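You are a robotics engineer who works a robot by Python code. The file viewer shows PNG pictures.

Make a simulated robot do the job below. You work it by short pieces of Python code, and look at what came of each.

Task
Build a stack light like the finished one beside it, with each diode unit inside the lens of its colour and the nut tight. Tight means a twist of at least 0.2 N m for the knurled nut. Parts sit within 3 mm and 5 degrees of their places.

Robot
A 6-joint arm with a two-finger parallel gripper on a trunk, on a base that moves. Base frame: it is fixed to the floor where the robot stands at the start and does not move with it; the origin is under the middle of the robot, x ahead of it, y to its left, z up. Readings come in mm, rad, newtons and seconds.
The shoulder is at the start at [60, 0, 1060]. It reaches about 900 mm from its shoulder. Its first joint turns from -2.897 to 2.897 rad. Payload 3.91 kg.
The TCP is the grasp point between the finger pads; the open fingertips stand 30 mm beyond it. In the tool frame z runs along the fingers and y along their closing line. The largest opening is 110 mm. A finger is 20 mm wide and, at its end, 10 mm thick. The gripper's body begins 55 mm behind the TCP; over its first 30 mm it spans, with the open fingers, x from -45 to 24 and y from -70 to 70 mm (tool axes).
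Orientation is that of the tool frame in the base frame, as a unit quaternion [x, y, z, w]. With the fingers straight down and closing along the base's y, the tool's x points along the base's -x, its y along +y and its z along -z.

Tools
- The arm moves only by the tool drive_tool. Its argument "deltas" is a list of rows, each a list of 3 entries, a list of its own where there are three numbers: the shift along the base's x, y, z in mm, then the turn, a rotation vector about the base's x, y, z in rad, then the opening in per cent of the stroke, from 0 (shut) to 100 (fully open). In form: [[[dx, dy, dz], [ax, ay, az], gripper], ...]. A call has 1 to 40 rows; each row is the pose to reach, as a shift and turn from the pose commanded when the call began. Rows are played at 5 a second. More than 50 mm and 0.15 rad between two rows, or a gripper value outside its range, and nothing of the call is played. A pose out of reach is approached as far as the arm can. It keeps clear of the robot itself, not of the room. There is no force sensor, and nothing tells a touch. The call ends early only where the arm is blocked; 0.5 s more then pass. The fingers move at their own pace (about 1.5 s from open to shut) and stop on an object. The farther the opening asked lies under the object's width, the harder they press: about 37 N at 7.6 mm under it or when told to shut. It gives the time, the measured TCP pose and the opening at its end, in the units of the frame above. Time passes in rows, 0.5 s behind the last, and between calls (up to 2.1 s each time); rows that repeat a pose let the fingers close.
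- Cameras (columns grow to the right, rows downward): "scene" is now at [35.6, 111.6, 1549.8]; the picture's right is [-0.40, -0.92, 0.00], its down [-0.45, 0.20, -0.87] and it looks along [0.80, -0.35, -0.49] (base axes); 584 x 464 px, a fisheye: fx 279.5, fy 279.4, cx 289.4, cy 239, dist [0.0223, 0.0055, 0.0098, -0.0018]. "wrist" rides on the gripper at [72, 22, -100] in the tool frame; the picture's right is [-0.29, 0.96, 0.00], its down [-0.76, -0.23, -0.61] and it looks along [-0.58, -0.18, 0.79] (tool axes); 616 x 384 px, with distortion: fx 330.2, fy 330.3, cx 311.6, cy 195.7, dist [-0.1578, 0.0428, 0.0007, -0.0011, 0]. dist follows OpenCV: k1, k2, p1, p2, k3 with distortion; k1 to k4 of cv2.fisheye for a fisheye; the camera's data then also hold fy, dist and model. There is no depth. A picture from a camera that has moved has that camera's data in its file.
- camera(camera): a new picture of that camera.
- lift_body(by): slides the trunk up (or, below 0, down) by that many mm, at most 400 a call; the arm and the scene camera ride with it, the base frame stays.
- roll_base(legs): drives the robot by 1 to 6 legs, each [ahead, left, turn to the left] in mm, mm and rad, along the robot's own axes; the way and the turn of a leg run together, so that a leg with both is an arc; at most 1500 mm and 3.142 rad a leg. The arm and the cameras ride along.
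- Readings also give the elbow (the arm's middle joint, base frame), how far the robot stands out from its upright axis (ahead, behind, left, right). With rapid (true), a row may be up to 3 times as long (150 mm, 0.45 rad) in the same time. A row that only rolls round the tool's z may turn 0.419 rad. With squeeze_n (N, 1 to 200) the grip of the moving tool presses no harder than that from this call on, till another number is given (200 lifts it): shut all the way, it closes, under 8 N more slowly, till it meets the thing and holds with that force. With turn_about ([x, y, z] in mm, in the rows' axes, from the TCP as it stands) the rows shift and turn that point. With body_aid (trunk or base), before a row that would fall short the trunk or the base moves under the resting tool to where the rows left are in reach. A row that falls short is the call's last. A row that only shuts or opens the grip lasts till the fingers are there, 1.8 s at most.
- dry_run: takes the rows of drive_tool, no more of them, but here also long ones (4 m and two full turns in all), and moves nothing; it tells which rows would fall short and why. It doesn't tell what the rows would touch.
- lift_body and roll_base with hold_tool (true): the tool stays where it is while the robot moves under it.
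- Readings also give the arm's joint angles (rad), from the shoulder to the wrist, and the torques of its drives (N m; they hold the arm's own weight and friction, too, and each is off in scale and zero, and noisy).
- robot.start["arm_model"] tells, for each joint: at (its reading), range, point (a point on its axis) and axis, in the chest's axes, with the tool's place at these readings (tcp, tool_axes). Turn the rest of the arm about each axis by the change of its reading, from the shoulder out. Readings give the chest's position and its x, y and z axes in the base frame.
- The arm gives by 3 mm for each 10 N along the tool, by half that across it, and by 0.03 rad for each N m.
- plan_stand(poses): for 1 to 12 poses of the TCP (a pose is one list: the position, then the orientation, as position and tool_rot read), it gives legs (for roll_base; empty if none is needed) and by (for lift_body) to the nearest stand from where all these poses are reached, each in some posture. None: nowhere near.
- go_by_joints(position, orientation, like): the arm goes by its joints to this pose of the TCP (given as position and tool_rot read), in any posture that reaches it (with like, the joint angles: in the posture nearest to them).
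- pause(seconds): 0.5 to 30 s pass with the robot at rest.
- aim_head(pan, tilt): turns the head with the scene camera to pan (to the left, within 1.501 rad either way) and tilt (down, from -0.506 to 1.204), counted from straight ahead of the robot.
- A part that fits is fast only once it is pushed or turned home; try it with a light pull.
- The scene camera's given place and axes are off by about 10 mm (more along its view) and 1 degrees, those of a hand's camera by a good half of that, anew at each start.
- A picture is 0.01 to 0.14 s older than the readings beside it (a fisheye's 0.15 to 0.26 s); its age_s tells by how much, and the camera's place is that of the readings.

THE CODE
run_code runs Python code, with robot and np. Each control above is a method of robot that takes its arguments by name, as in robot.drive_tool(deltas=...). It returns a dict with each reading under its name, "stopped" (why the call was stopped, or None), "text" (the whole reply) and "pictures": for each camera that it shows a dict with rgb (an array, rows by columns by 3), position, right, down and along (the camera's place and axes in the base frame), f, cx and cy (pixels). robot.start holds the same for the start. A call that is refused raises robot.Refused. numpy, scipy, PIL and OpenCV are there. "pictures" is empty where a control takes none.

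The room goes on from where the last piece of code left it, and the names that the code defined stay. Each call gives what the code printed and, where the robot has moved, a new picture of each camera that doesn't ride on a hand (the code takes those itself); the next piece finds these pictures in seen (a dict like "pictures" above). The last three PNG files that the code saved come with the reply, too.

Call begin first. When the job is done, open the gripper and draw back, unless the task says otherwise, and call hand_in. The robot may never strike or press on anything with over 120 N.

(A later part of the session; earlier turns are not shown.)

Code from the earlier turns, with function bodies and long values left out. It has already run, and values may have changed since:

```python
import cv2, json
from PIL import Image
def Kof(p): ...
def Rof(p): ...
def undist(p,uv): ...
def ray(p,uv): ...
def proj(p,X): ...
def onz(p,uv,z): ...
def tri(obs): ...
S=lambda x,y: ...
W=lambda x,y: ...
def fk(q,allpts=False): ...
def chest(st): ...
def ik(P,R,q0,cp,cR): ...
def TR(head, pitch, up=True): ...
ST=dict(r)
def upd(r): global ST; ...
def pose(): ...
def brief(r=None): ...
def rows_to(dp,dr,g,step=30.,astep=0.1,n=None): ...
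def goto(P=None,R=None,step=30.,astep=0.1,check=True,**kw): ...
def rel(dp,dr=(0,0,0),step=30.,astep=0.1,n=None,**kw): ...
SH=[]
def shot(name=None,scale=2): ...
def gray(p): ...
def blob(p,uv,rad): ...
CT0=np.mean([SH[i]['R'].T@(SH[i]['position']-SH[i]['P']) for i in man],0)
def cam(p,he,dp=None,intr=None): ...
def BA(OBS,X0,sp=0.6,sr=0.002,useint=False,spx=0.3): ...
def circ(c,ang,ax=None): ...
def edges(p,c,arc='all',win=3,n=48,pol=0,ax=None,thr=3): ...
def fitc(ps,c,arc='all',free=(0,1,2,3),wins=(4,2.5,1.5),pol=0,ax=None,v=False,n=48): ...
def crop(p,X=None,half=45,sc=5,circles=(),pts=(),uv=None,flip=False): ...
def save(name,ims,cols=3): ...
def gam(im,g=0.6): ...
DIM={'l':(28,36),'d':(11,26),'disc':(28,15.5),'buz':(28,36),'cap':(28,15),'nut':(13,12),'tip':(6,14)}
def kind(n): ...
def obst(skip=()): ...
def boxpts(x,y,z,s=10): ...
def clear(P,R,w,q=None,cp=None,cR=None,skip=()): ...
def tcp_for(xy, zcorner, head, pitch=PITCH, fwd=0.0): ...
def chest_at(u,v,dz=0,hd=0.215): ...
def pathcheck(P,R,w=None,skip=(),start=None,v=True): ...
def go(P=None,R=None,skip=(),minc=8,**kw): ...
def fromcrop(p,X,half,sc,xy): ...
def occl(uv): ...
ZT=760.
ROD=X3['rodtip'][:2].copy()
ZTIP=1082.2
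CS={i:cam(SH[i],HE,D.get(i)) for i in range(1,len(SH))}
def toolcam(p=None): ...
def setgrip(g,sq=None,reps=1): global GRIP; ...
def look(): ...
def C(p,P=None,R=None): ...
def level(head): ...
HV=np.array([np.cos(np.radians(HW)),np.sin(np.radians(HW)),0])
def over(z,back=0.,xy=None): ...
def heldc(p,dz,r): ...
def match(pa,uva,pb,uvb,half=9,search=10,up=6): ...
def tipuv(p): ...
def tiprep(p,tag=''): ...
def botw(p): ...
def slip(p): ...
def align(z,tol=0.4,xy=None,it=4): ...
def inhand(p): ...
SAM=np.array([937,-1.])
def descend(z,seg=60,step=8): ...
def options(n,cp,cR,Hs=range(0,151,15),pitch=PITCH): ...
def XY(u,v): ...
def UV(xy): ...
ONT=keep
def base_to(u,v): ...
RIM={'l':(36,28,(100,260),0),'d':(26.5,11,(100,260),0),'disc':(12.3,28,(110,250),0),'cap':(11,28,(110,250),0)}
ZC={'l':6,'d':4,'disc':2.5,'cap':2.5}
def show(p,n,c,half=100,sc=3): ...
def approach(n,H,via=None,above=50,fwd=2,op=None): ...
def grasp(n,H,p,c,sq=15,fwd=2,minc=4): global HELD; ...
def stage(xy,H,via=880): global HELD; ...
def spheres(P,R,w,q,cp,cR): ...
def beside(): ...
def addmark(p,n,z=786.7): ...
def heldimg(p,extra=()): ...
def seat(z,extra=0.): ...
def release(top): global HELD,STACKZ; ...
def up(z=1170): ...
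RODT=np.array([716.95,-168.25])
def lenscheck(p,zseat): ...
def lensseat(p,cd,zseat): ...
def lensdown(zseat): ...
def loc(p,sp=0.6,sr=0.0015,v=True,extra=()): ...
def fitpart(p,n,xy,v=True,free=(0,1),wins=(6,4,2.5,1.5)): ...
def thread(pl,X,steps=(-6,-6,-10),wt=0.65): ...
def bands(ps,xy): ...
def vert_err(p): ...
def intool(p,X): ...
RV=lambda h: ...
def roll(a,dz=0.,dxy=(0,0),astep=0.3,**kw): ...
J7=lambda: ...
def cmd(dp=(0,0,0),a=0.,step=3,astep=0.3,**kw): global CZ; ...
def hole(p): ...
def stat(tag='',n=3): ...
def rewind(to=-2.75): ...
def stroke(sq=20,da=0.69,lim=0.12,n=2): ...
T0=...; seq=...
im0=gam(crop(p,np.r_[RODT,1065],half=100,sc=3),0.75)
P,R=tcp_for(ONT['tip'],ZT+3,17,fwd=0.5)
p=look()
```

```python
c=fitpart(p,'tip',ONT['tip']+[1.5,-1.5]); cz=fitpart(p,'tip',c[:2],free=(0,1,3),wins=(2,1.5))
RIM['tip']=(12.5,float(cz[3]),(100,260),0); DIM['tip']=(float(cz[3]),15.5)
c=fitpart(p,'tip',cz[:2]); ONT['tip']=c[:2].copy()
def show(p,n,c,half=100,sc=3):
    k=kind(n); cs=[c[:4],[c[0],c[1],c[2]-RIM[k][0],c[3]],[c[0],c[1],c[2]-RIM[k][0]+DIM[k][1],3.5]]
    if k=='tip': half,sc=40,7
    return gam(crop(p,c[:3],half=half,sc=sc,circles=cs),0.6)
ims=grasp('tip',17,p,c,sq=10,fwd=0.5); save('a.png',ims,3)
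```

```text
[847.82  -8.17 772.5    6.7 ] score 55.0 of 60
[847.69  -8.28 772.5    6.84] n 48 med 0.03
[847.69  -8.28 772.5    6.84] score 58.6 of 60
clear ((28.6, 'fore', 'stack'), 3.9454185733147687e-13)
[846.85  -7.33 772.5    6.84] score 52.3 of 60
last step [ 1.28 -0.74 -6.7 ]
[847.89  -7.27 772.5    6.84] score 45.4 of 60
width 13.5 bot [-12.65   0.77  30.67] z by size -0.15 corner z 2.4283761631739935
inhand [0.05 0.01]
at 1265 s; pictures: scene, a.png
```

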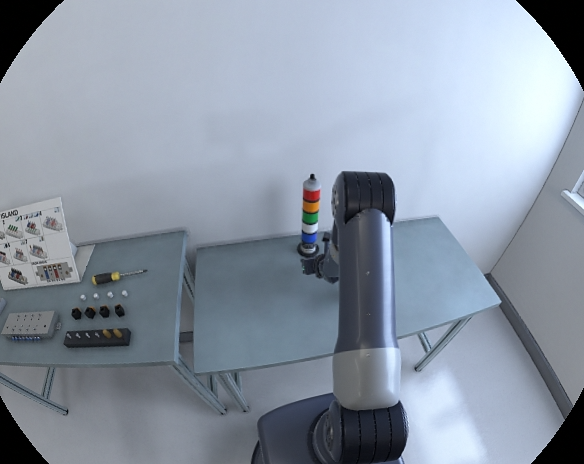

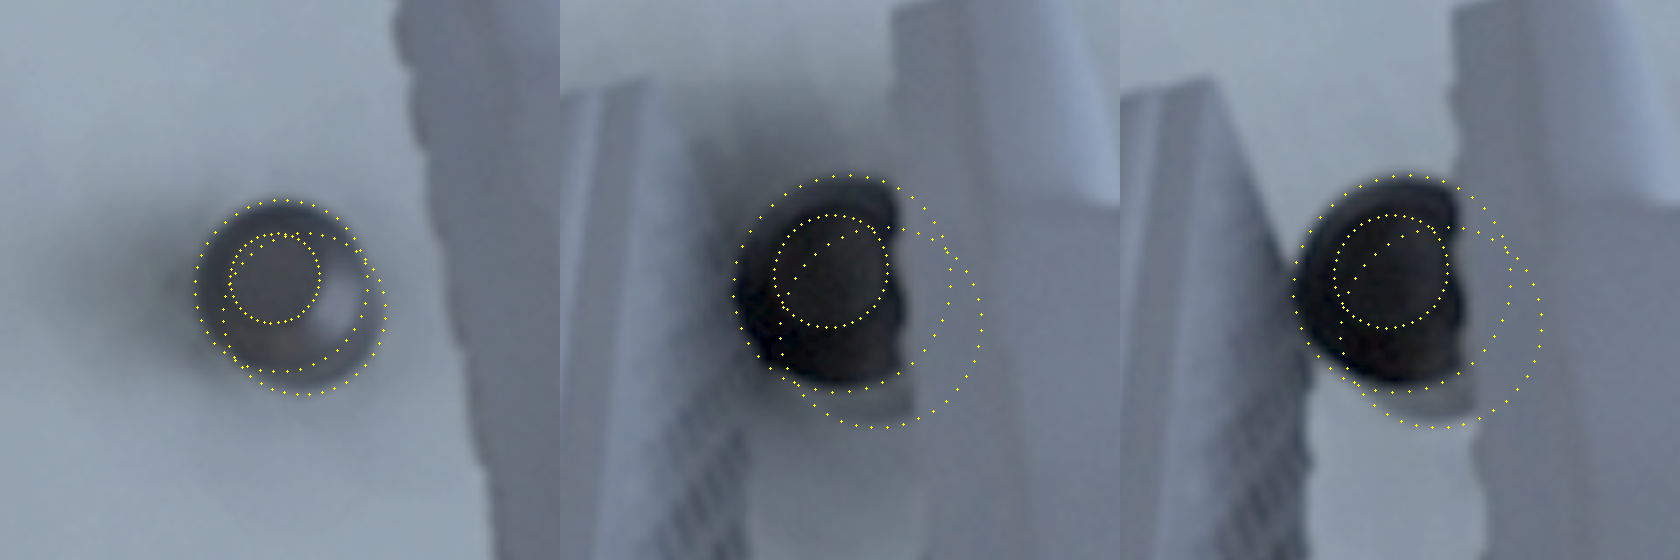

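```python
rel([0,0,40]); P,R=pose(); go(P+[-40,40,20],TR(25,42)); go(P+[-100,110,20],TR(50,42))
ims=[stage(np.array([690.,140.]),55,via=870)]
go((690,140,880),TR(80,70)); go((690,140,850),TR(100,90))
p=look(); c=fitpart(p,'tip',ONT['tip']); ims.append(show(p,'tip',c))
rel(np.r_[c[:2]-p['P'][:2],ZT+40-p['P'][2]],vert_err(p),step=15)
p=look(); c=fitpart(p,'tip',c[:2]); print(p['P'],vert_err(p)*1e3,intool(p,c[:3])); ims.append(show(p,'tip',c)); save('a.png',ims,3)
```

```text
set down [688.56 141.53 760.35] [-0.02  0.05]
[689.22 140.73 772.5    6.84] score 57.4 of 60
[688.96 141.52 772.5    6.84] score 54.3 of 60
[689.08 142.3  772.5    6.84] score 53.0 of 60
[688.08 142.28 800.05] [ 0.36 -1.79  0.  ] [-0.16  1.03 27.55]
at 1281 s; pictures: scene, a.png
```

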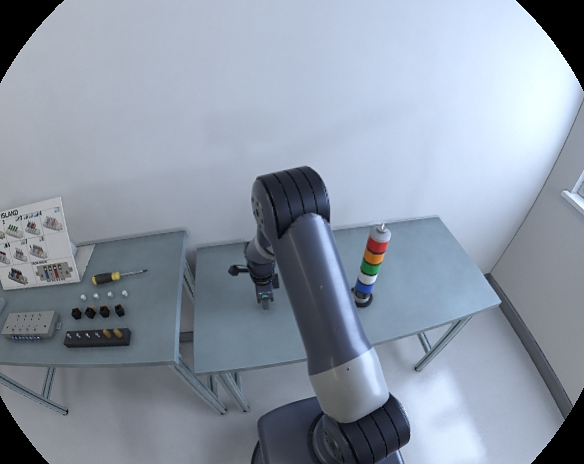

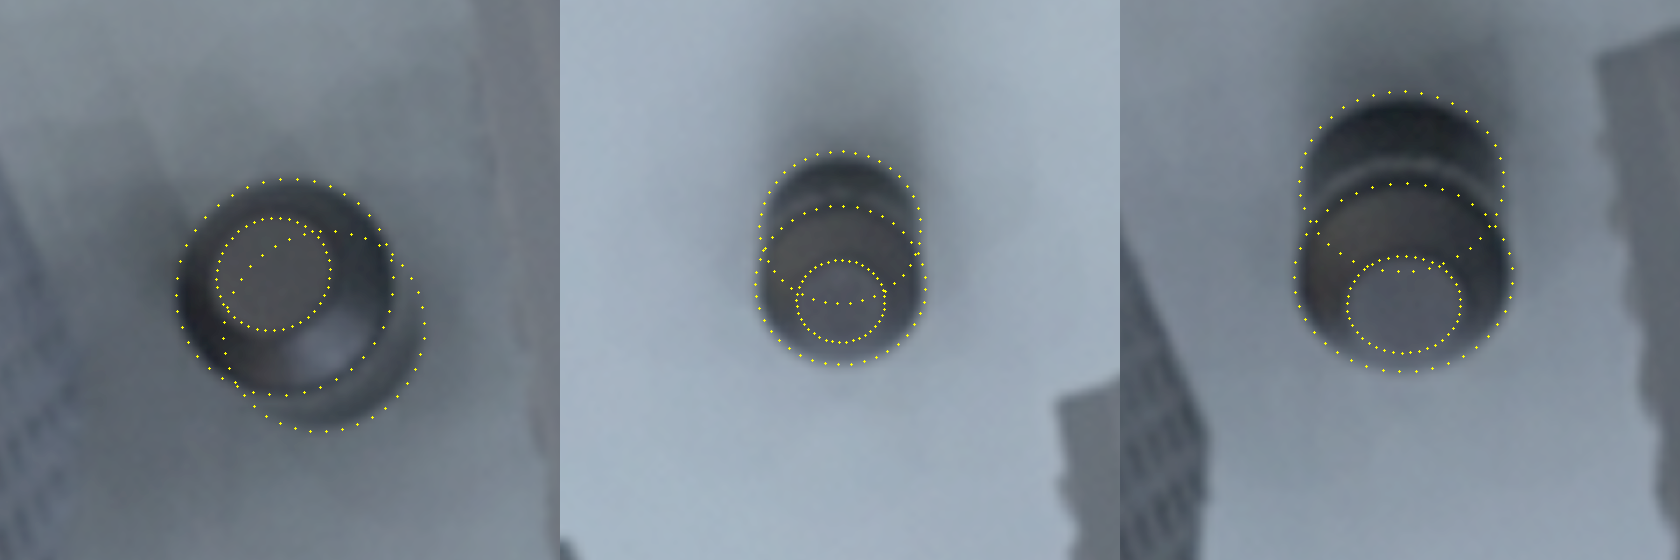

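```python
rel(np.r_[c[:2]-p['P'][:2]+p['R'][:2,1]*-0.5,ZT+33-p['P'][2]],step=4)
setgrip(0,8); p=look(); c=fitpart(p,'tip',c[:2]); print(p['P'],ST['gripper_width'],intool(p,c[:3])); ims=[show(p,'tip',c)]
setgrip(24); rel([0,0,0],[0,0,np.pi/2],astep=0.2)
p=look(); c=fitpart(p,'tip',c[:2]); print(p['P'],intool(p,c[:3])); ims.append(show(p,'tip',c))
setgrip(0,30); p=look(); c=fitpart(p,'tip',c[:2]); print(p['P'],ST['gripper_width'],intool(p,c[:3]),vert_err(p)*1e3); ims.append(show(p,'tip',c))
HELD=dict(n='tip',bot=intool(p,np.r_[c[:2],ZT]),ax=np.array([0,0,-1.]),img=p,rim=RIM['tip'],h=15.5,r=6.8); del ONT['tip']; print(HELD['bot'])
save('a.png',ims,3)
rel([0,0,20],step=7)
go((690,100,1200),RV(10)); go(np.r_[ROD,1200],RV(10)); go(np.r_[RODT+[2,0],ZTIP+25+HELD['bot'][2]],RV(10))
vs=[]
roll(J7()-2.0)
for k in range(3):
    if k: roll(np.pi/2)
    p=look(); vs.append(p); print(botw(p)-np.r_[RODT,ZTIP],p['P']-np.r_[RODT,ZTIP],vert_err(p)*1e3,J7(),inhand(p))
save('b.png',[gam(crop(q,np.r_[RODT,ZTIP+3],half=45,sc=6,circles=[[*RODT,ZTIP,2.2],[*RODT,1067,12.7],heldc(q,0,6.8),heldc(q,12.5,6.8)]),0.8) for q in vs],3)
```

```text
[688.64 142.31 772.5    6.84] score 34.4 of 60
[688.12 142.14 793.58] 13.4 [ 0.09  0.58 21.08]
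[687.4  142.02 772.5    6.84] score 49.5 of 60
[689.49 141.9  793.39] [ 1.91  0.49 20.9 ]
[687.87 140.65 772.5    6.84] score 30.1 of 60
[690.53 140.65 793.82] 13.1 [ 2.59  0.59 21.32] [ 5.91 -0.12  0.  ]
[ 2.58  0.66 33.82]
[ 3.26  1.64 24.39] [ 1.21 -0.04 58.21] [-1.75 -1.58 -0.  ] 2.0 [-0.34 -0.59]
[-1.39  1.12 24.18] [ 0.43 -1.06 57.99] [-1.64 -6.22 -0.  ] 0.433 [ 0.46 -0.28]
[-0.33 -2.18 24.59] [ 2.05 -0.38 58.38] [ 5.37 -7.81  0.  ] -1.136 [ 0.01 -0.15]
at 1304 s; pictures: scene, a.png, b.png
```

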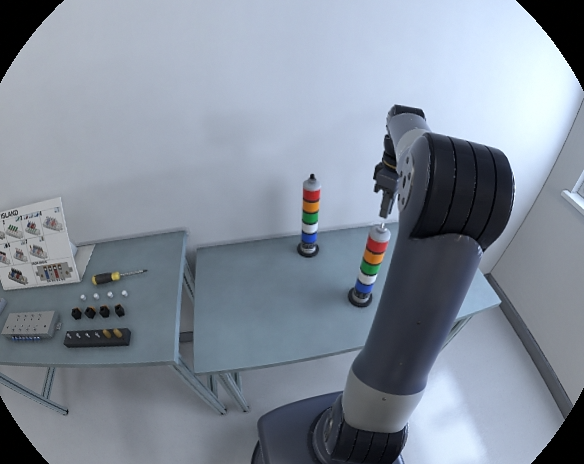

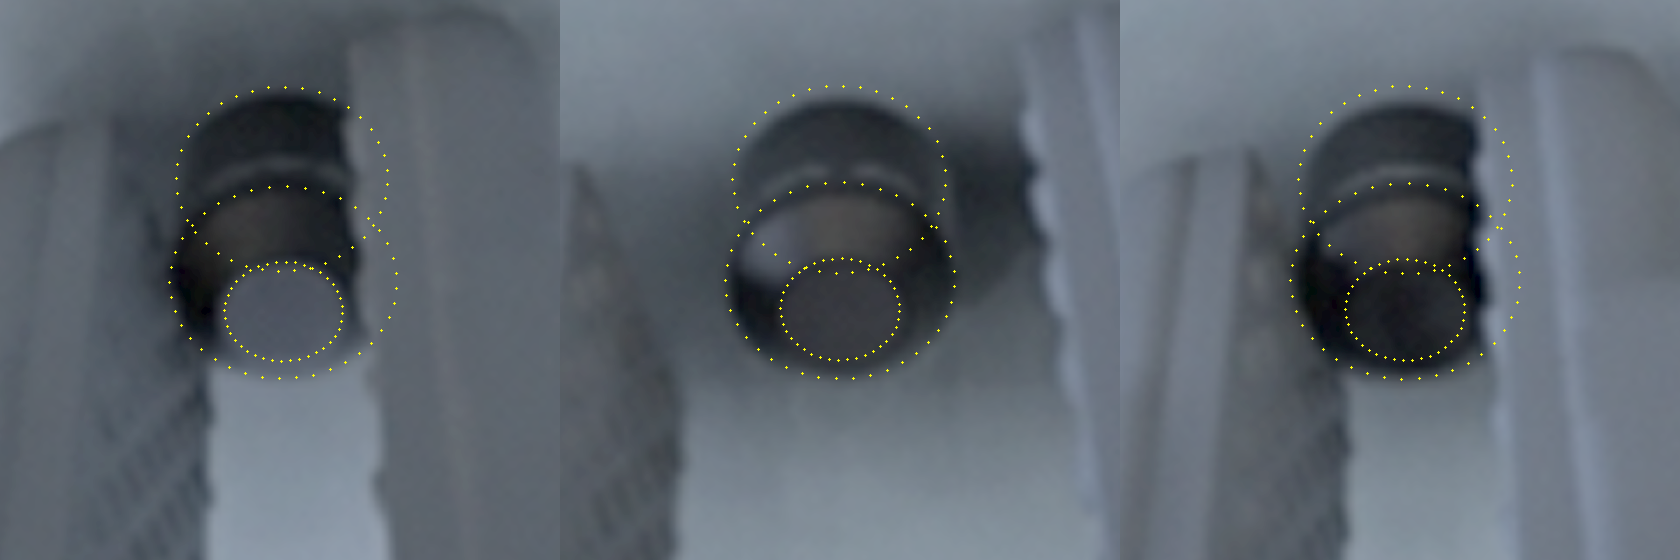

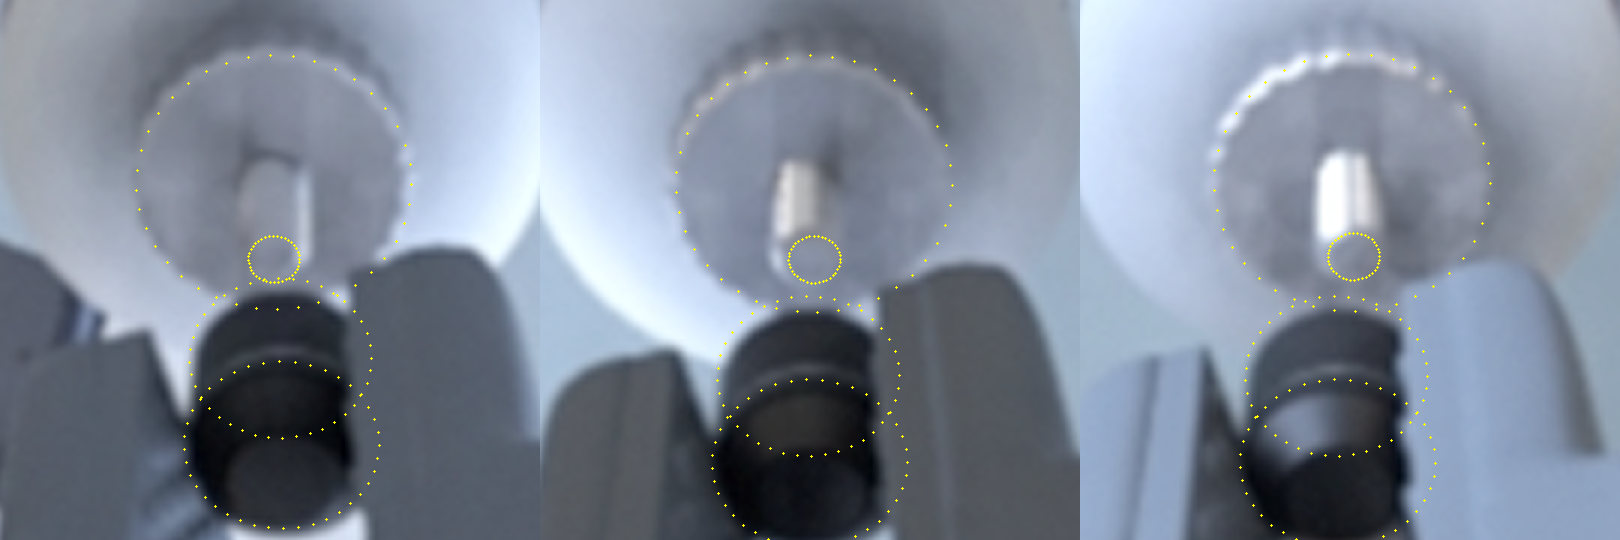

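```python
k0=HELD['img']['id']; ims=[]
for q in [C(SH[k0-3]),C(SH[k0-1]),C(SH[k0])]+vs:
    tcq=toolcam(q)
    zb=(q['P'][2]-ZT) if q['P'][2]<900 else HELD['bot'][2]
    x0=[0,0.5] if q['id']==k0-3 else [2.3,0.5]
    qq=C(q,np.array([0,0,zb]),RV(0))
    xy=(RV(0)@np.r_[x0,0])[:2]
    top=fitc([qq],[*xy,12.5,6.84],(130,230),free=(0,),pol=1,wins=(4,2,1.5)); bot=fitc([qq],[*xy,0,6.84],(-40,40),free=(0,),pol=1,wins=(4,3,2))
    flat=fitc([qq],[*xy,15.5,3.5],(-60,60),free=(0,),wins=(3,2))
    print(q['id'],'tool x: top',-top[0].round(2),'bottom',-bot[0].round(2),'flat',-flat[0].round(2),'diff',(top[0]-bot[0]).round(2))
    ims.append(gam(crop(qq,np.r_[xy,8],half=30,sc=8,circles=[top,bot]),0.5))
save('a.png',ims,3)
```

```text
445 tool x: top -0.13 bottom -0.56 flat -0.42 diff -0.43
447 tool x: top 1.92 bottom 0.95 flat 2.26 diff -0.97
448 tool x: top 2.6 bottom 1.53 flat 2.51 diff -1.07
449 tool x: top 1.97 bottom 1.42 flat 1.75 diff -0.55
450 tool x: top 2.09 bottom 1.38 flat 2.42 diff -0.7
451 tool x: top 2.69 bottom 1.46 flat 2.46 diff -1.22
at 1304 s; pictures: a.png
```

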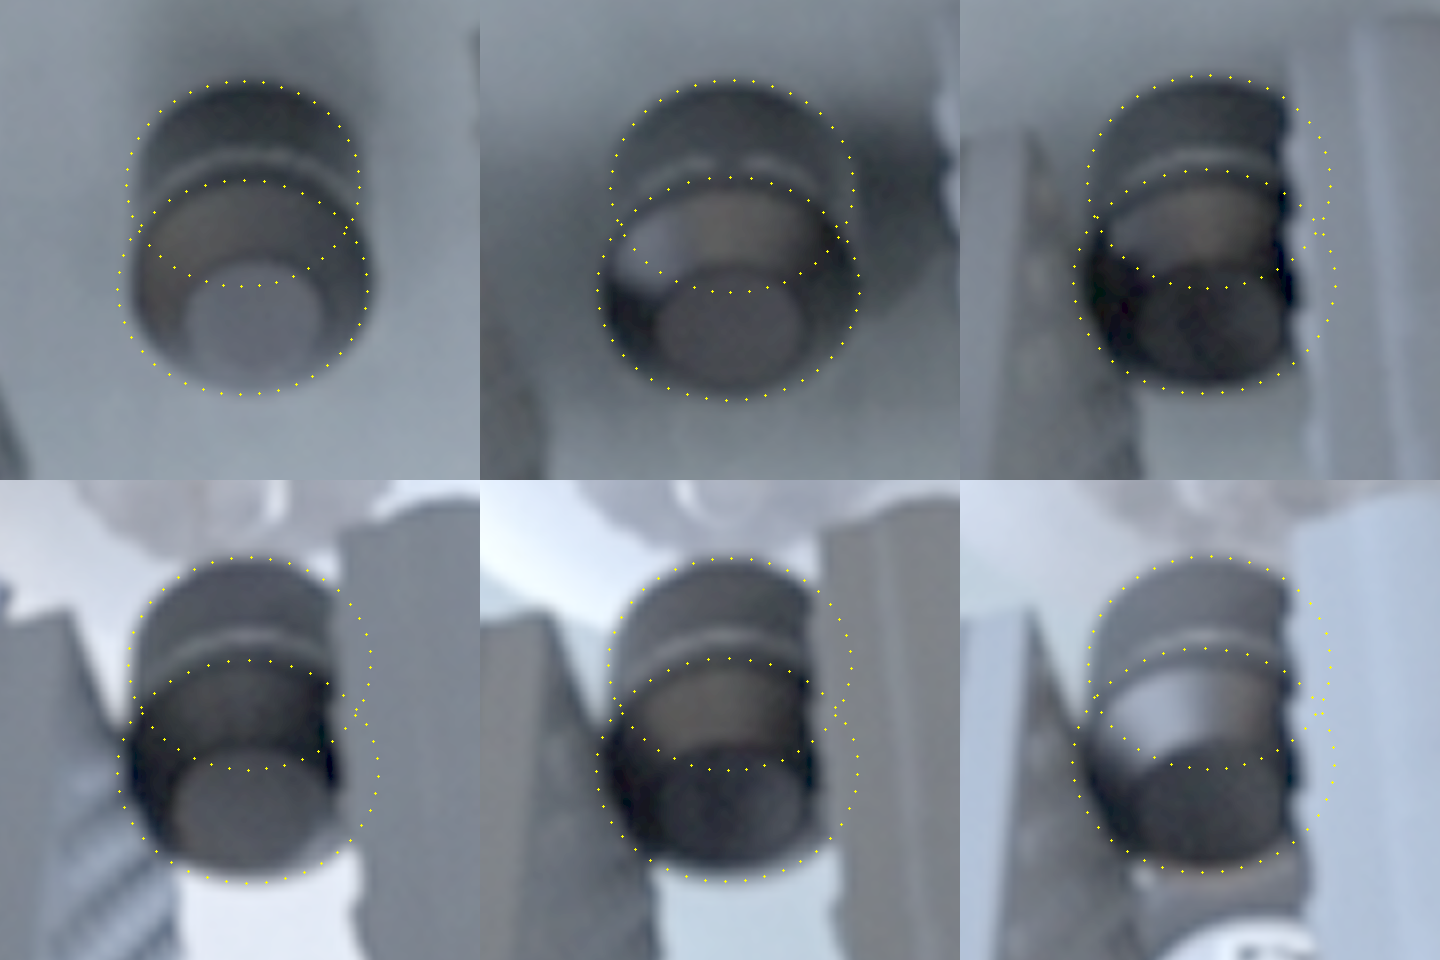

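```python
HELD['bot']=np.array([1.9,0.55,33.6])
p=vs[-1]; X=onz(p,fromcrop(p,np.r_[RODT,ZTIP+3],45,6,(269,257)),ZTIP); e=X-botw(p); print(X[:2]-RODT,e)
CZ=-e[2]
cmd([e[0],e[1],0],step=3); p=look()
im=gam(crop(p,np.r_[RODT,ZTIP+3],half=45,sc=8,circles=[[*RODT,ZTIP,2.2],[*botw(p)[:2],ZTIP,3.0],heldc(p,0,6.5)]),0.8); print(botw(p)-np.r_[RODT,ZTIP])
save('a.png',[im],1)
```

```text
[ 0.27 -0.3 ] [  0.09   1.41 -24.8 ]
[ 1.12  0.34 25.69]
at 1305 s; pictures: scene, a.png
```

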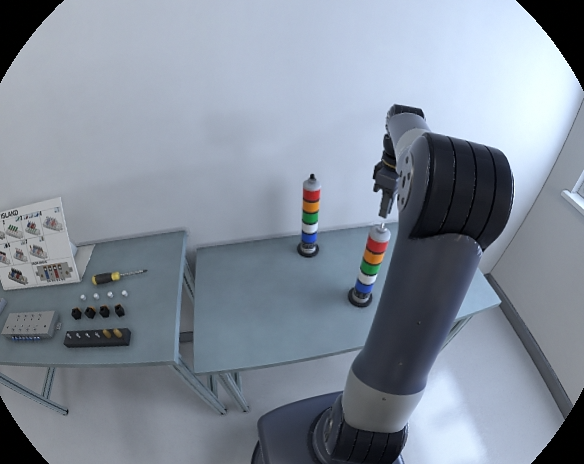

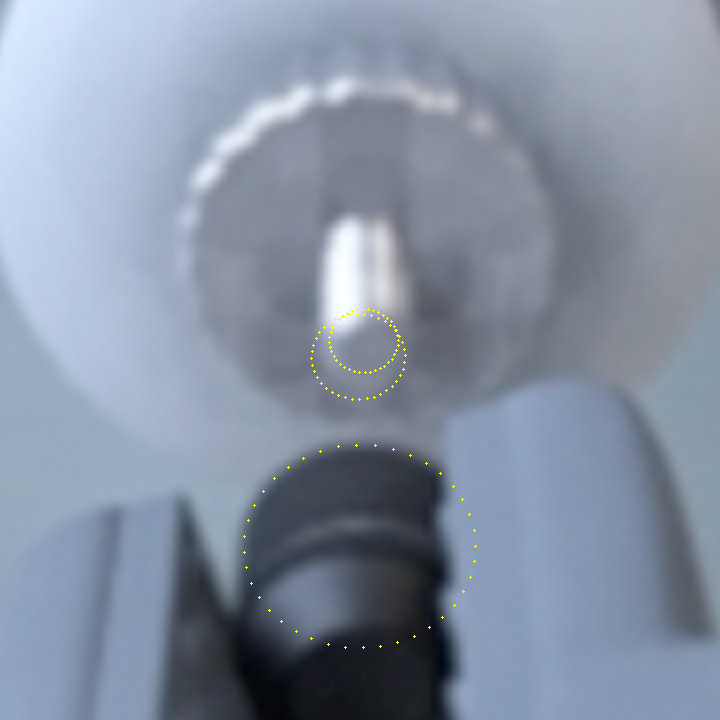

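```python
X=onz(p,fromcrop(p,np.r_[RODT,ZTIP+3],45,8,(366,351)),ZTIP); e=X-botw(p); print(e)
CZ=(CZ-e[2])/2
def stat(tag='',n=3):
    p=look(); T=[ST['joint torques']]+[robot.pause(seconds=0.5)['joint torques'] for _ in range(n-1)]
    p['tau']=np.mean(T,0); sh=match(REFP,(311,150),p,(311,150),half=11,search=8,up=6)[0]-(311,150)
    print(tag,'cmd %.1f'%CZ,'bot',botw(p)-np.r_[RODT,ZTIP],'px shift',sh,'tau',p['tau'],'w',ST['gripper_width']); return p
REFP=p
cmd([e[0]*0.8,e[1]*0.8,3-CZ],step=6); p=stat('above',4); T2=p['tau'][1]; seq=[p]
for k in range(11):
    cmd([0,0,-1.4]); p=stat(); seq.append(p)
    if p['tau'][1]-T2>4: break
save('a.png',[gam(crop(q,uv=(311,140),half=50,sc=4),0.7) for q in seq[-8:]],4)
```

```text
[ -0.62   0.2  -25.69]
above cmd 3.0 bot [ 0.03 -0.04  3.3 ] px shift [-0.17  0.  ] tau [  0.23 -15.34  -0.16  -6.62  -0.08   0.03   0.02] w 13.0
 cmd 1.6 bot [-1.23  0.23  1.3 ] px shift [-0.17  0.  ] tau [  0.34 -15.12  -0.12  -6.57  -0.08   0.05   0.02] w 13.0
 cmd 0.2 bot [-0.97  0.66  0.28] px shift [-0.17  0.  ] tau [  0.27 -15.25  -0.23  -6.72  -0.06   0.02  -0.01] w 13.0
 cmd -1.2 bot [-0.38 -0.16 -0.9 ] px shift [-0.17  0.  ] tau [ -0.08 -14.94  -0.09  -6.48   0.08   0.02   0.03] w 13.0
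 cmd -2.6 bot [-0.8   0.56 -3.06] px shift [-0.17  0.  ] tau [  0.06 -15.31  -0.19  -6.34   0.08   0.09   0.  ] w 13.0
 cmd -4.0 bot [-0.76  0.23 -3.17] px shift [-0.17  0.  ] tau [  0.29 -15.22  -0.15  -6.57   0.01   0.06   0.  ] w 13.0
 cmd -5.4 bot [-0.31  0.44 -5.25] px shift [-0.17  0.  ] tau [ -0.06 -15.37  -0.17  -6.71   0.08  -0.06   0.03] w 13.0
 cmd -6.8 bot [ 0.66 -0.15 -7.25] px shift [0. 0.] tau [ -0.26 -15.3   -0.08  -6.82   0.18  -0.24   0.03] w 13.0
 cmd -8.2 bot [ 0.34 -0.07 -7.66] px shift [0. 0.] tau [  0.32 -15.64  -0.2   -6.49   0.     0.02   0.01] w 13.0
 cmd -9.6 bot [ 0.1  -1.1  -8.63] px shift [-0.17 -0.17] tau [ -0.63 -13.63  -0.26  -6.06   0.24  -0.22   0.05] w 13.0
 cmd -11.0 bot [-1.   -1.43 -8.69] px shift [-0.17 -0.17] tau [ -0.15 -11.78  -0.28  -4.68   0.16  -0.39   0.02] w 13.0
 cmd -12.4 bot [-0.94 -1.45 -8.73] px shift [-0.17 -0.17] tau [ -0.05 -11.01  -0.25  -3.86   0.14  -0.44   0.02] w 13.0
at 1330 s; pictures: scene, a.png
```

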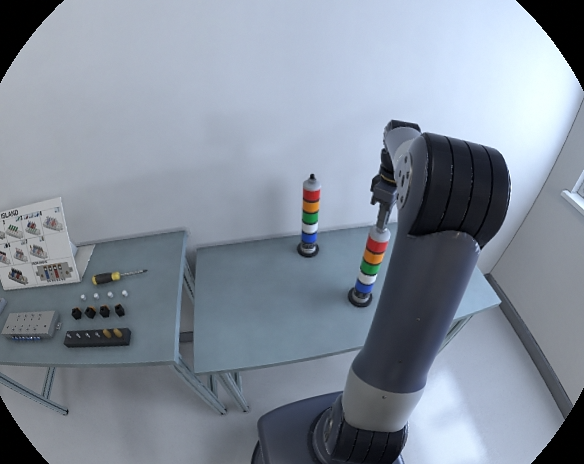

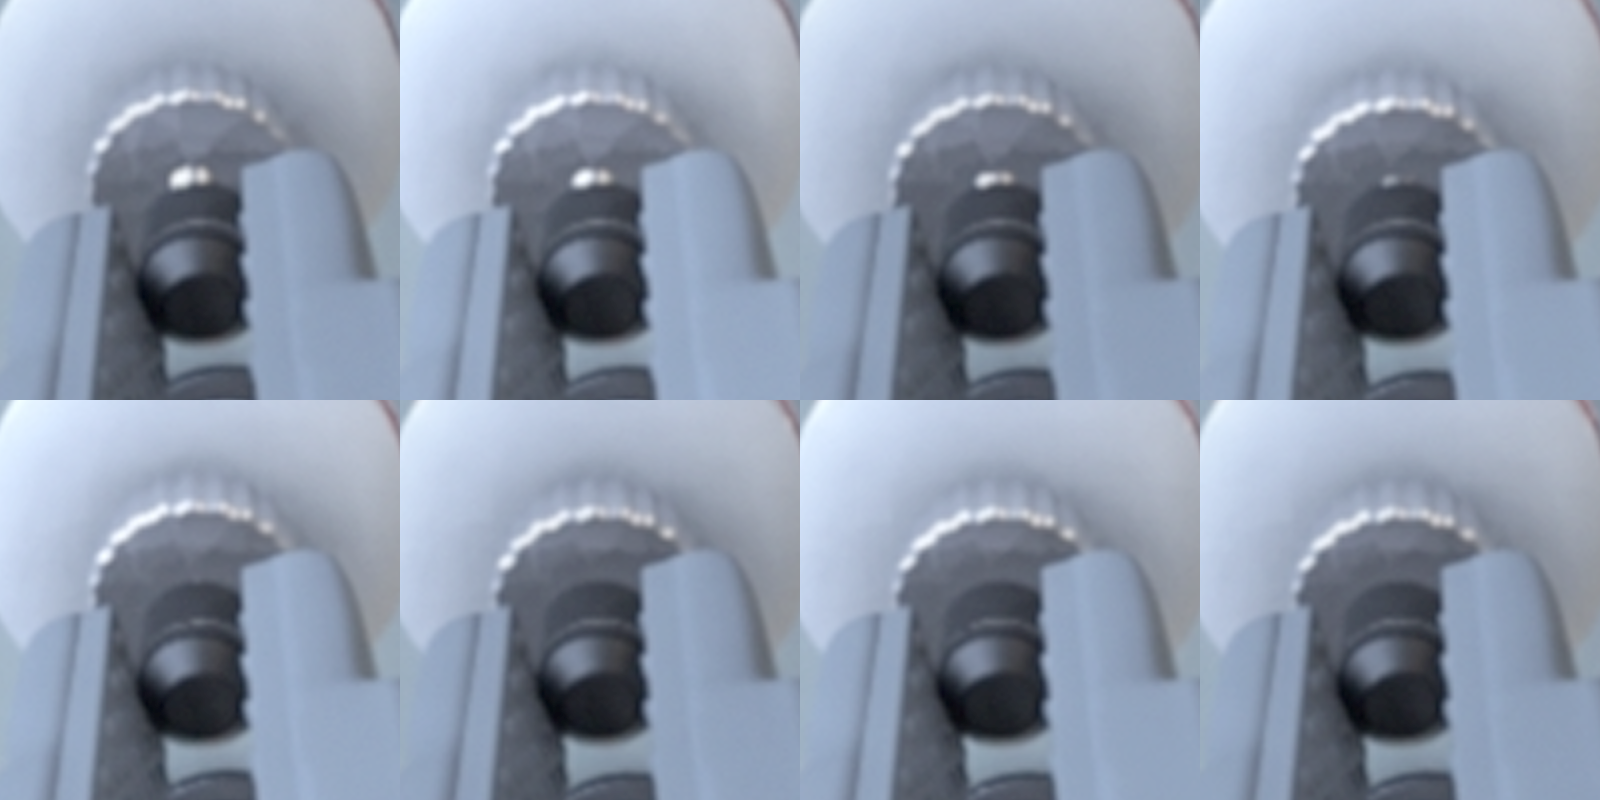

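```python
for k in range(4):
    cmd([0,0,-1.2]); p=stat()
    if p['tau'][1]-T2>9.5: break
z=botw(p)[2]-ZTIP
cmd([0,0,z-CZ]); p=stat('neutral')
for k in range(2):
    cmd([0,0,1.0]); p=stat('pull')
```

```text
cmd -13.6 bot [-0.89 -1.43 -8.76] px shift [-0.17  0.  ] tau [-0.01 -9.99 -0.24 -3.36  0.13 -0.4   0.05] w 13.0
 cmd -14.8 bot [-0.39 -0.79 -8.78] px shift [-0.17  0.17] tau [-0.49 -8.27 -0.29 -1.57  0.46  0.16  0.  ] w 13.0
 cmd -16.0 bot [-0.33 -0.44 -7.98] px shift [0.   0.83] tau [ 0.19 -7.11 -0.1  -1.03 -0.02  0.05  0.04] w 13.0
 cmd -17.2 bot [-0.33 -0.44 -8.28] px shift [0. 1.] tau [ 0.1  -7.15 -0.16 -1.11 -0.05  0.04  0.02] w 13.0
neutral cmd -8.3 bot [-1.   -0.8  -9.03] px shift [0.   1.33] tau [ -1.12 -15.62  -0.19  -7.33   0.54  -0.21   0.03] w 13.0
pull cmd -7.3 bot [-1.09 -0.77 -9.02] px shift [0.   1.33] tau [ -1.12 -16.9   -0.44  -8.05   0.56  -0.15   0.03] w 13.0
pull cmd -6.3 bot [-0.45 -1.31 -9.38] px shift [0.   1.33] tau [ -1.07 -17.9   -0.16  -8.66   0.55  -0.14   0.  ] w 13.0
at 1344 s; pictures: scene
```

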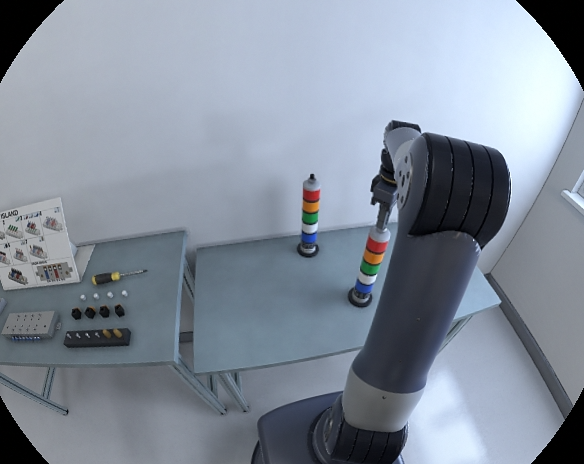

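```python
cmd([0,0,-2.4]); setgrip(40); HELD={}; rel([0,0,90],step=10)
ZTIP_=ZTIP; STACKZ=1068
roll(J7()-1.9); setgrip(100)
go(np.r_[ROD-90*HV[:2],1200],TR(50,55)); go(np.r_[ROD-70*HV[:2],1130],TR(45,10)); go(np.r_[ROD-45*HV[:2],1035],TR(45,-22),minc=5)
pm=look(); brief()
save('a.png',[gam(crop(pm,np.r_[RODT,1068],half=70,sc=6,circles=[[*RODT,1043,28],[*RODT,1067,12.7],[*RODT,1073.5,6.5],[*RODT,1089,3.5]]),0.8)],1)
cp,cR=chest(ST)
for H in (0,10,20,70,80,90,100):
  for pt in (-22,-10):
    h=np.radians(H); P=np.r_[SAM-45*np.array([np.cos(h),np.sin(h)]),1035+(pt+22)*1.5]; R=TR(H,pt); q,e=ik(P,R,ST['joint angles'],cp,cR); print(H,pt,q,round(e,1),clear(P,R,110,q,cp,cR)[:2])
```

```text
t 1356.6 pos [685.4, -201.0, 1036.7] q [0.517, 0.216, 0.766, -0.315] w 109.8 stop None
  J [0.979, 1.011, 0.0, 1.707, 1.763, 1.906, 0.445] tau [0.4, -18.49, -0.14, -1.73, 0.32, 0.89, 0.04] base [195.0, -73.9, 0.225] chest [199.4, -73.0, 1061.0]
0 -22 [0.24 1.06 0.   1.54 2.86 1.41 0.05] 53.8 [(14.1, 'fore', 'stack'), (27.6, 'finger', 'sample')]
0 -10 [0.24 0.89 0.   1.62 2.86 1.1  0.13] 50.3 [(19.9, 'fore', 'stack'), (27.7, 'finger', 'sample')]
10 -22 [0.24 1.06 0.   1.53 2.86 1.42 0.11] 20.6 [(15.0, 'fore', 'stack'), (27.6, 'finger', 'sample')]
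10 -10 [0.23 0.9  0.   1.61 2.86 1.13 0.15] 15.4 [(20.8, 'fore', 'stack'), (27.7, 'finger', 'sample')]
20 -22 [0.27 1.08 0.   1.51 2.77 1.44 0.21] 0.0 [(0.6, 'fore', 'stack'), (6.6, 'wrist', 'stack')]
20 -10 [0.28 0.92 0.   1.58 2.7  1.16 0.26] 0.0 [(-2.6, 'fore', 'stack'), (3.4, 'wrist', 'stack')]
70 -22 [0.49 1.37 0.   0.75 1.94 1.7  1.02] 0.0 [(-58.4, 'fore', 'stack'), (-44.9, 'fore', 'rod')]
70 -10 [0.51 1.26 0.   0.8  1.76 1.59 1.08] 0.0 [(-30.3, 'fore', 'stack'), (-27.9, 'fore', 'rod')]
80 -22 [0.49 1.51 0.   0.45 1.9  1.79 1.24] 0.0 [(-69.6, 'fore', 'stack'), (-44.6, 'fore', 'rod')]
80 -10 [0.51 1.4  0.   0.5  1.7  1.73 1.27] 0.0 [(-34.7, 'fore', 'stack'), (-34.6, 'fore', 'rod')]
90 -22 [0.48 1.7  0.   0.03 1.92 1.84 1.51] 7.4 [(-72.9, 'fore', 'stack'), (-47.9, 'fore', 'rod')]
90 -10 [0.5  1.62 0.   0.03 1.73 1.83 1.54] 5.2 [(-66.7, 'fore', 'stack'), (-41.7, 'fore', 'rod')]
100 -22 [0.47 1.7  0.   0.03 1.92 1.9  1.58] 35.3 [(-76.3, 'fore', 'stack'), (-51.3, 'fore', 'rod')]
100 -10 [0.49 1.61 0.   0.03 1.73 1.89 1.57] 34.5 [(-68.2, 'fore', 'stack'), (-46.0, 'fore', 'rod')]
at 1357 s; pictures: scene, a.png
```

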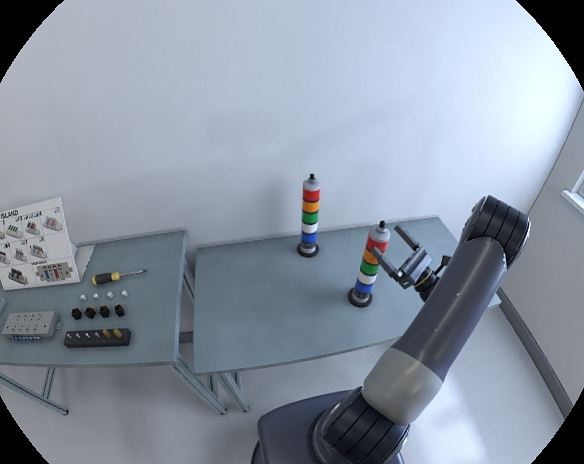

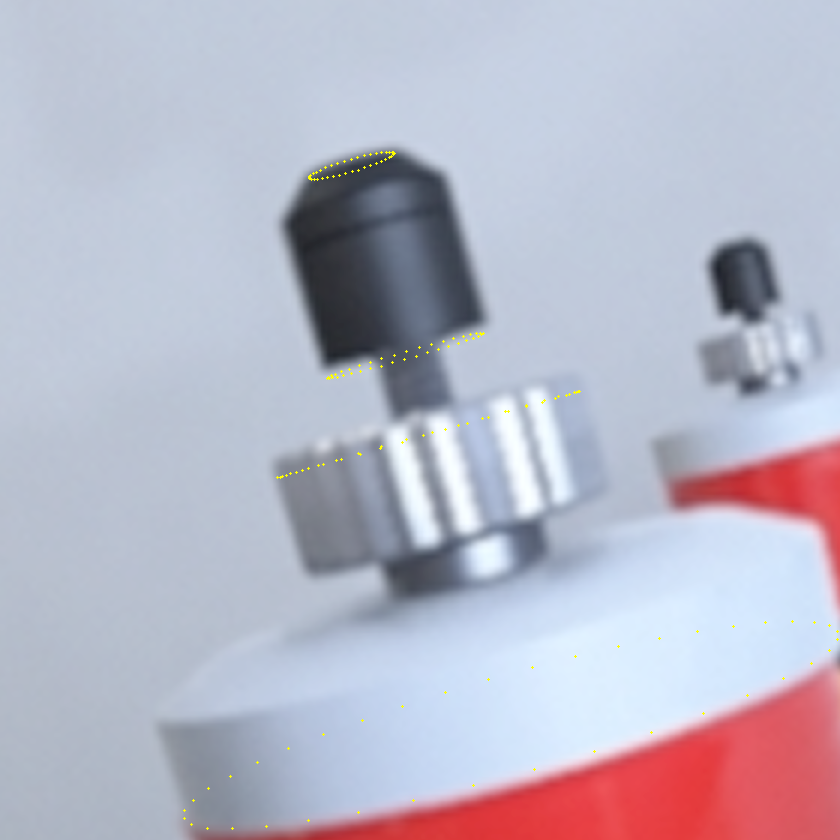

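```python
def rect(p,xy,z0=1035,z1=1097,hw=20,s=12):
    d=np.r_[np.array(xy)-p['position'][:2],0]; d/=np.linalg.norm(d); t=np.array([d[1],-d[0],0])
    a,z=np.meshgrid(np.arange(-hw,hw,1/s),np.arange(z1,z0,-1/s))
    X=np.r_[xy,0]+a[...,None]*t+z[...,None]*np.array([0,0,1.])
    uv=proj(p,X.reshape(-1,3)).reshape(*a.shape,2).astype(np.float32)
    im=gam(cv2.remap(p['rgb'],uv[...,0],uv[...,1],cv2.INTER_CUBIC),0.8)
    for zz in range(z0+5-z0%5,z1,5):
        y=int((z1-zz)*s); cv2.line(im,(0,y),(25,y),(255,255,0),1); cv2.putText(im,str(zz),(28,y+4),cv2.FONT_HERSHEY_SIMPLEX,0.4,(0,0,0),1)
    print('cam z',p['position'][2].round(1),'dist',np.linalg.norm(np.array(xy)-p['position'][:2]).round())
    return im
save('a.png',[rect(pm,RODT),rect(pm,SAM),rect(CS[15],SAM)],3)
```

```text
cam z 1066.5 dist 164.0
cam z 1066.5 dist 437.0
cam z 1129.7 dist 272.0
at 1357 s; pictures: a.png
```

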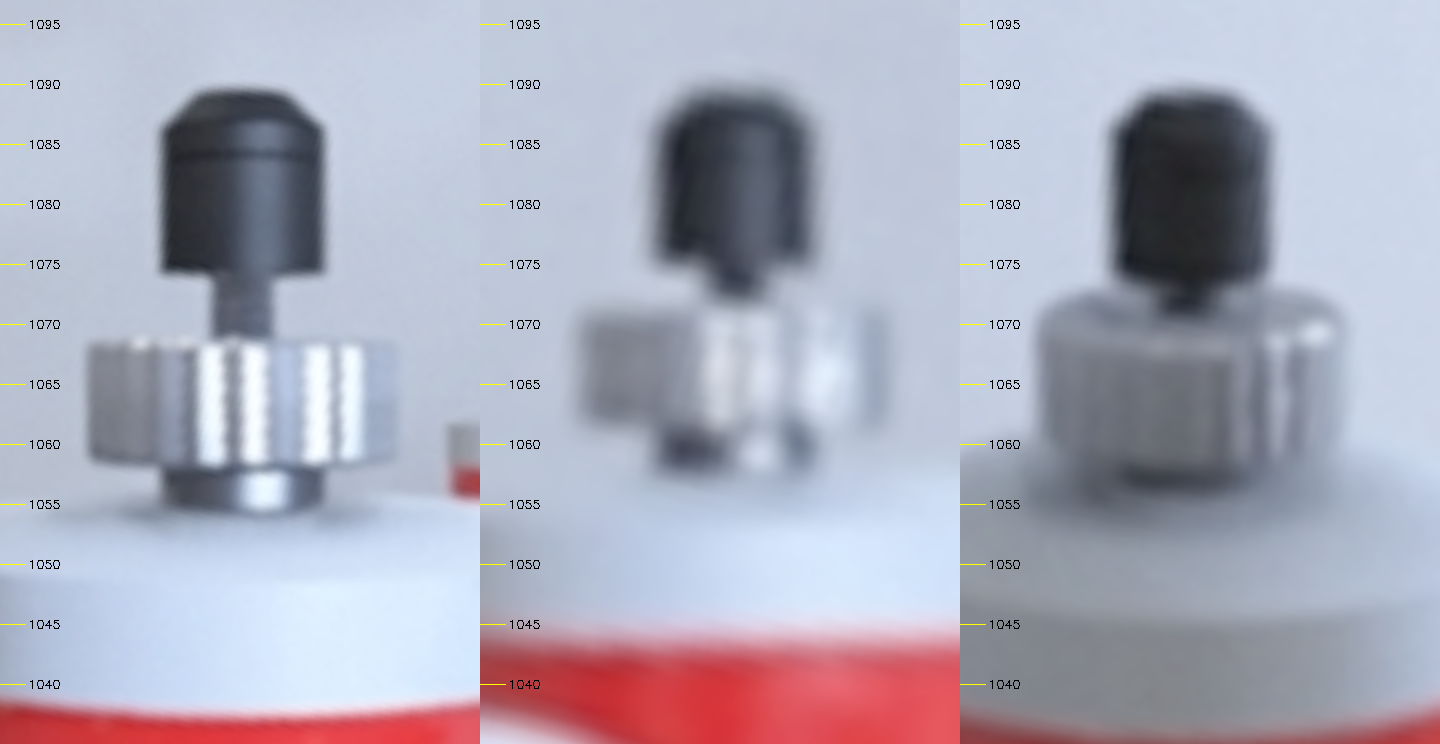

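```python
ids=[q['id'] for q in SH if abs(q['R'][2,2])<0.2 and np.linalg.norm(q['P'][:2]-(ROD-105*HV[:2]))<15]; print(ids)
pb=C(SH[ids[0]])
go(np.r_[ROD-100*HV[:2],1045],TR(45,-5),minc=5)
va=[]
for back,z,pt in ((100,1050,0),(110,950,0),(110,860,8)):
    go(np.r_[ROD-back*HV[:2],z],TR(45,pt)); va.append(look())
save('a.png',[rect(pb,RODT,1020,1097,32,9),rect(va[0],RODT,1020,1097,32,9)],2)
def bands2(q,xy,free=True):
    out={}
    for z in (790,824,860,870,906,916,952,962,998,1008,1044):
        if occl(proj(q,np.r_[xy+28*(q['position'][:2]-xy)/np.linalg.norm(q['position'][:2]-xy),z])): continue
        c=fitc([q],[*xy,z-1,28],(-55,55),free=(2,),wins=(5,2,1.5)); out[z]=round(float(c[2]-z),1)
    return out
for i in ids: print('before',bands2(C(SH[i]),RODT))
for q in va: print('after ',bands2(q,RODT))
```

```text
[308, 309, 310]
cam z 1121.5 dist 199.0
cam z 1121.9 dist 199.0
before {952: -1.5, 962: -2.3, 998: -1.4, 1008: -2.0, 1044: -1.7}
before {860: -0.4, 870: -1.3, 906: -0.4, 916: -0.8, 952: -0.3, 962: -0.8, 998: -0.2}
before {790: 0.3, 824: -0.7, 860: -0.5, 870: -1.1}
after  {952: -1.4, 962: -2.4, 998: -1.6, 1008: -2.4, 1044: -2.2}
after  {860: -1.3, 870: -2.0, 906: -1.2, 916: -1.6, 952: -1.3, 962: -1.9, 998: -1.5}
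after  {790: 1.5, 824: 0.4, 860: 0.6, 870: -0.0}
at 1363 s; pictures: scene, a.png
```

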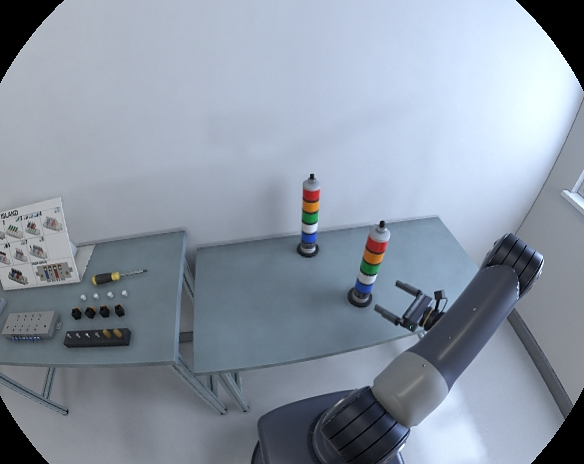

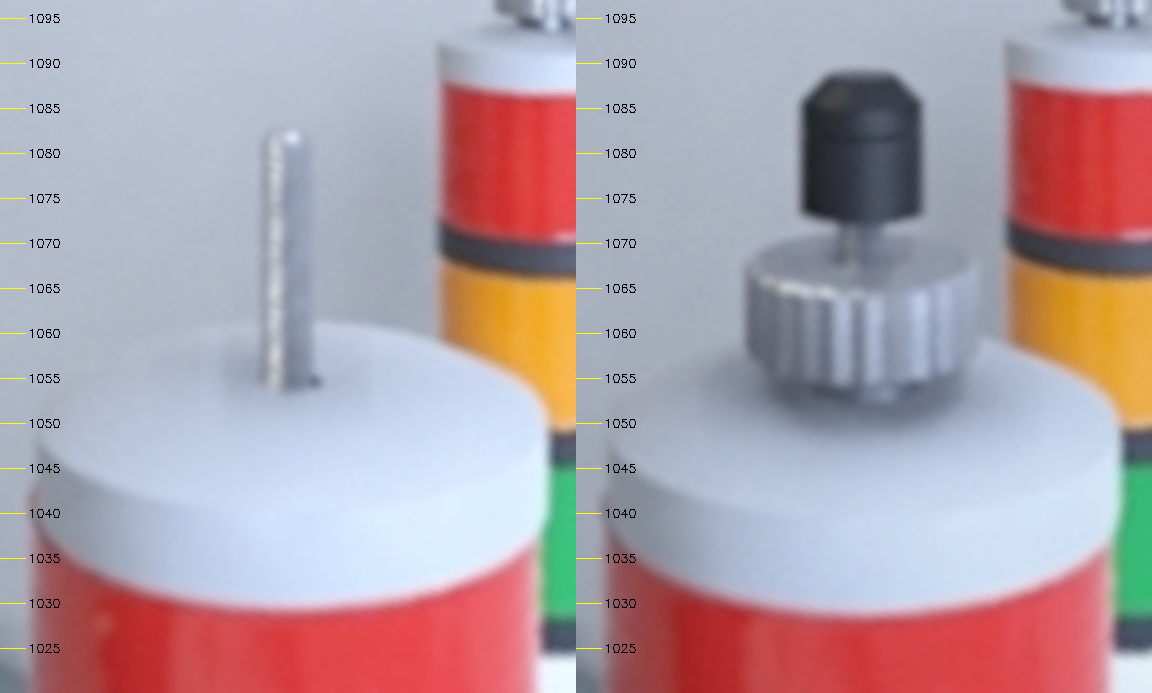

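```python
go(np.r_[ROD-110*HV[:2],1000],TR(45,20)); go(np.r_[ROD-110*HV[:2],1190],TR(50,45))
go((600,0,1200),TR(90,80)); go((660,90,1180),TR(-70,90,False))
mid=(RODT+SAM)/2; bis=np.array([-0.605,0.797]); camxy=mid+bis*270
both=[]
for zc in (1060,960,880):
    R=TR(-42,56,False); P=np.r_[camxy,zc]-R@CT0
    if zc==880: R=TR(-42,64,False); P=np.r_[camxy,zc+40]-R@CT0
    go(P,R); q=look(); both.append(q); print(q['position'],q['along'])
    print(' mine  ',bands2(q,RODT)); print(' sample',bands2(q,SAM))
Image.fromarray(np.vstack([q['rgb'][::-1,::-1] for q in both])).resize((924,1728),Image.LANCZOS).save('a.png')
```

```text
[ 665.49  128.93 1056.34] [ 0.57 -0.75 -0.33]
 mine   {790: 0.4, 824: -0.7, 860: 0.3, 870: -1.5, 906: -0.5, 916: -1.3}
 sample {790: 0.1, 824: -0.9, 860: -0.3, 870: -0.7}
[663.31 128.84 959.81] [ 0.57 -0.75 -0.33]
 mine   {790: -0.1, 824: -1.1}
 sample {790: 0.0}
[663.9  128.37 920.04] [ 0.53 -0.71 -0.46]
 mine   {}
 sample {}
at 1377 s; pictures: scene, a.png
```

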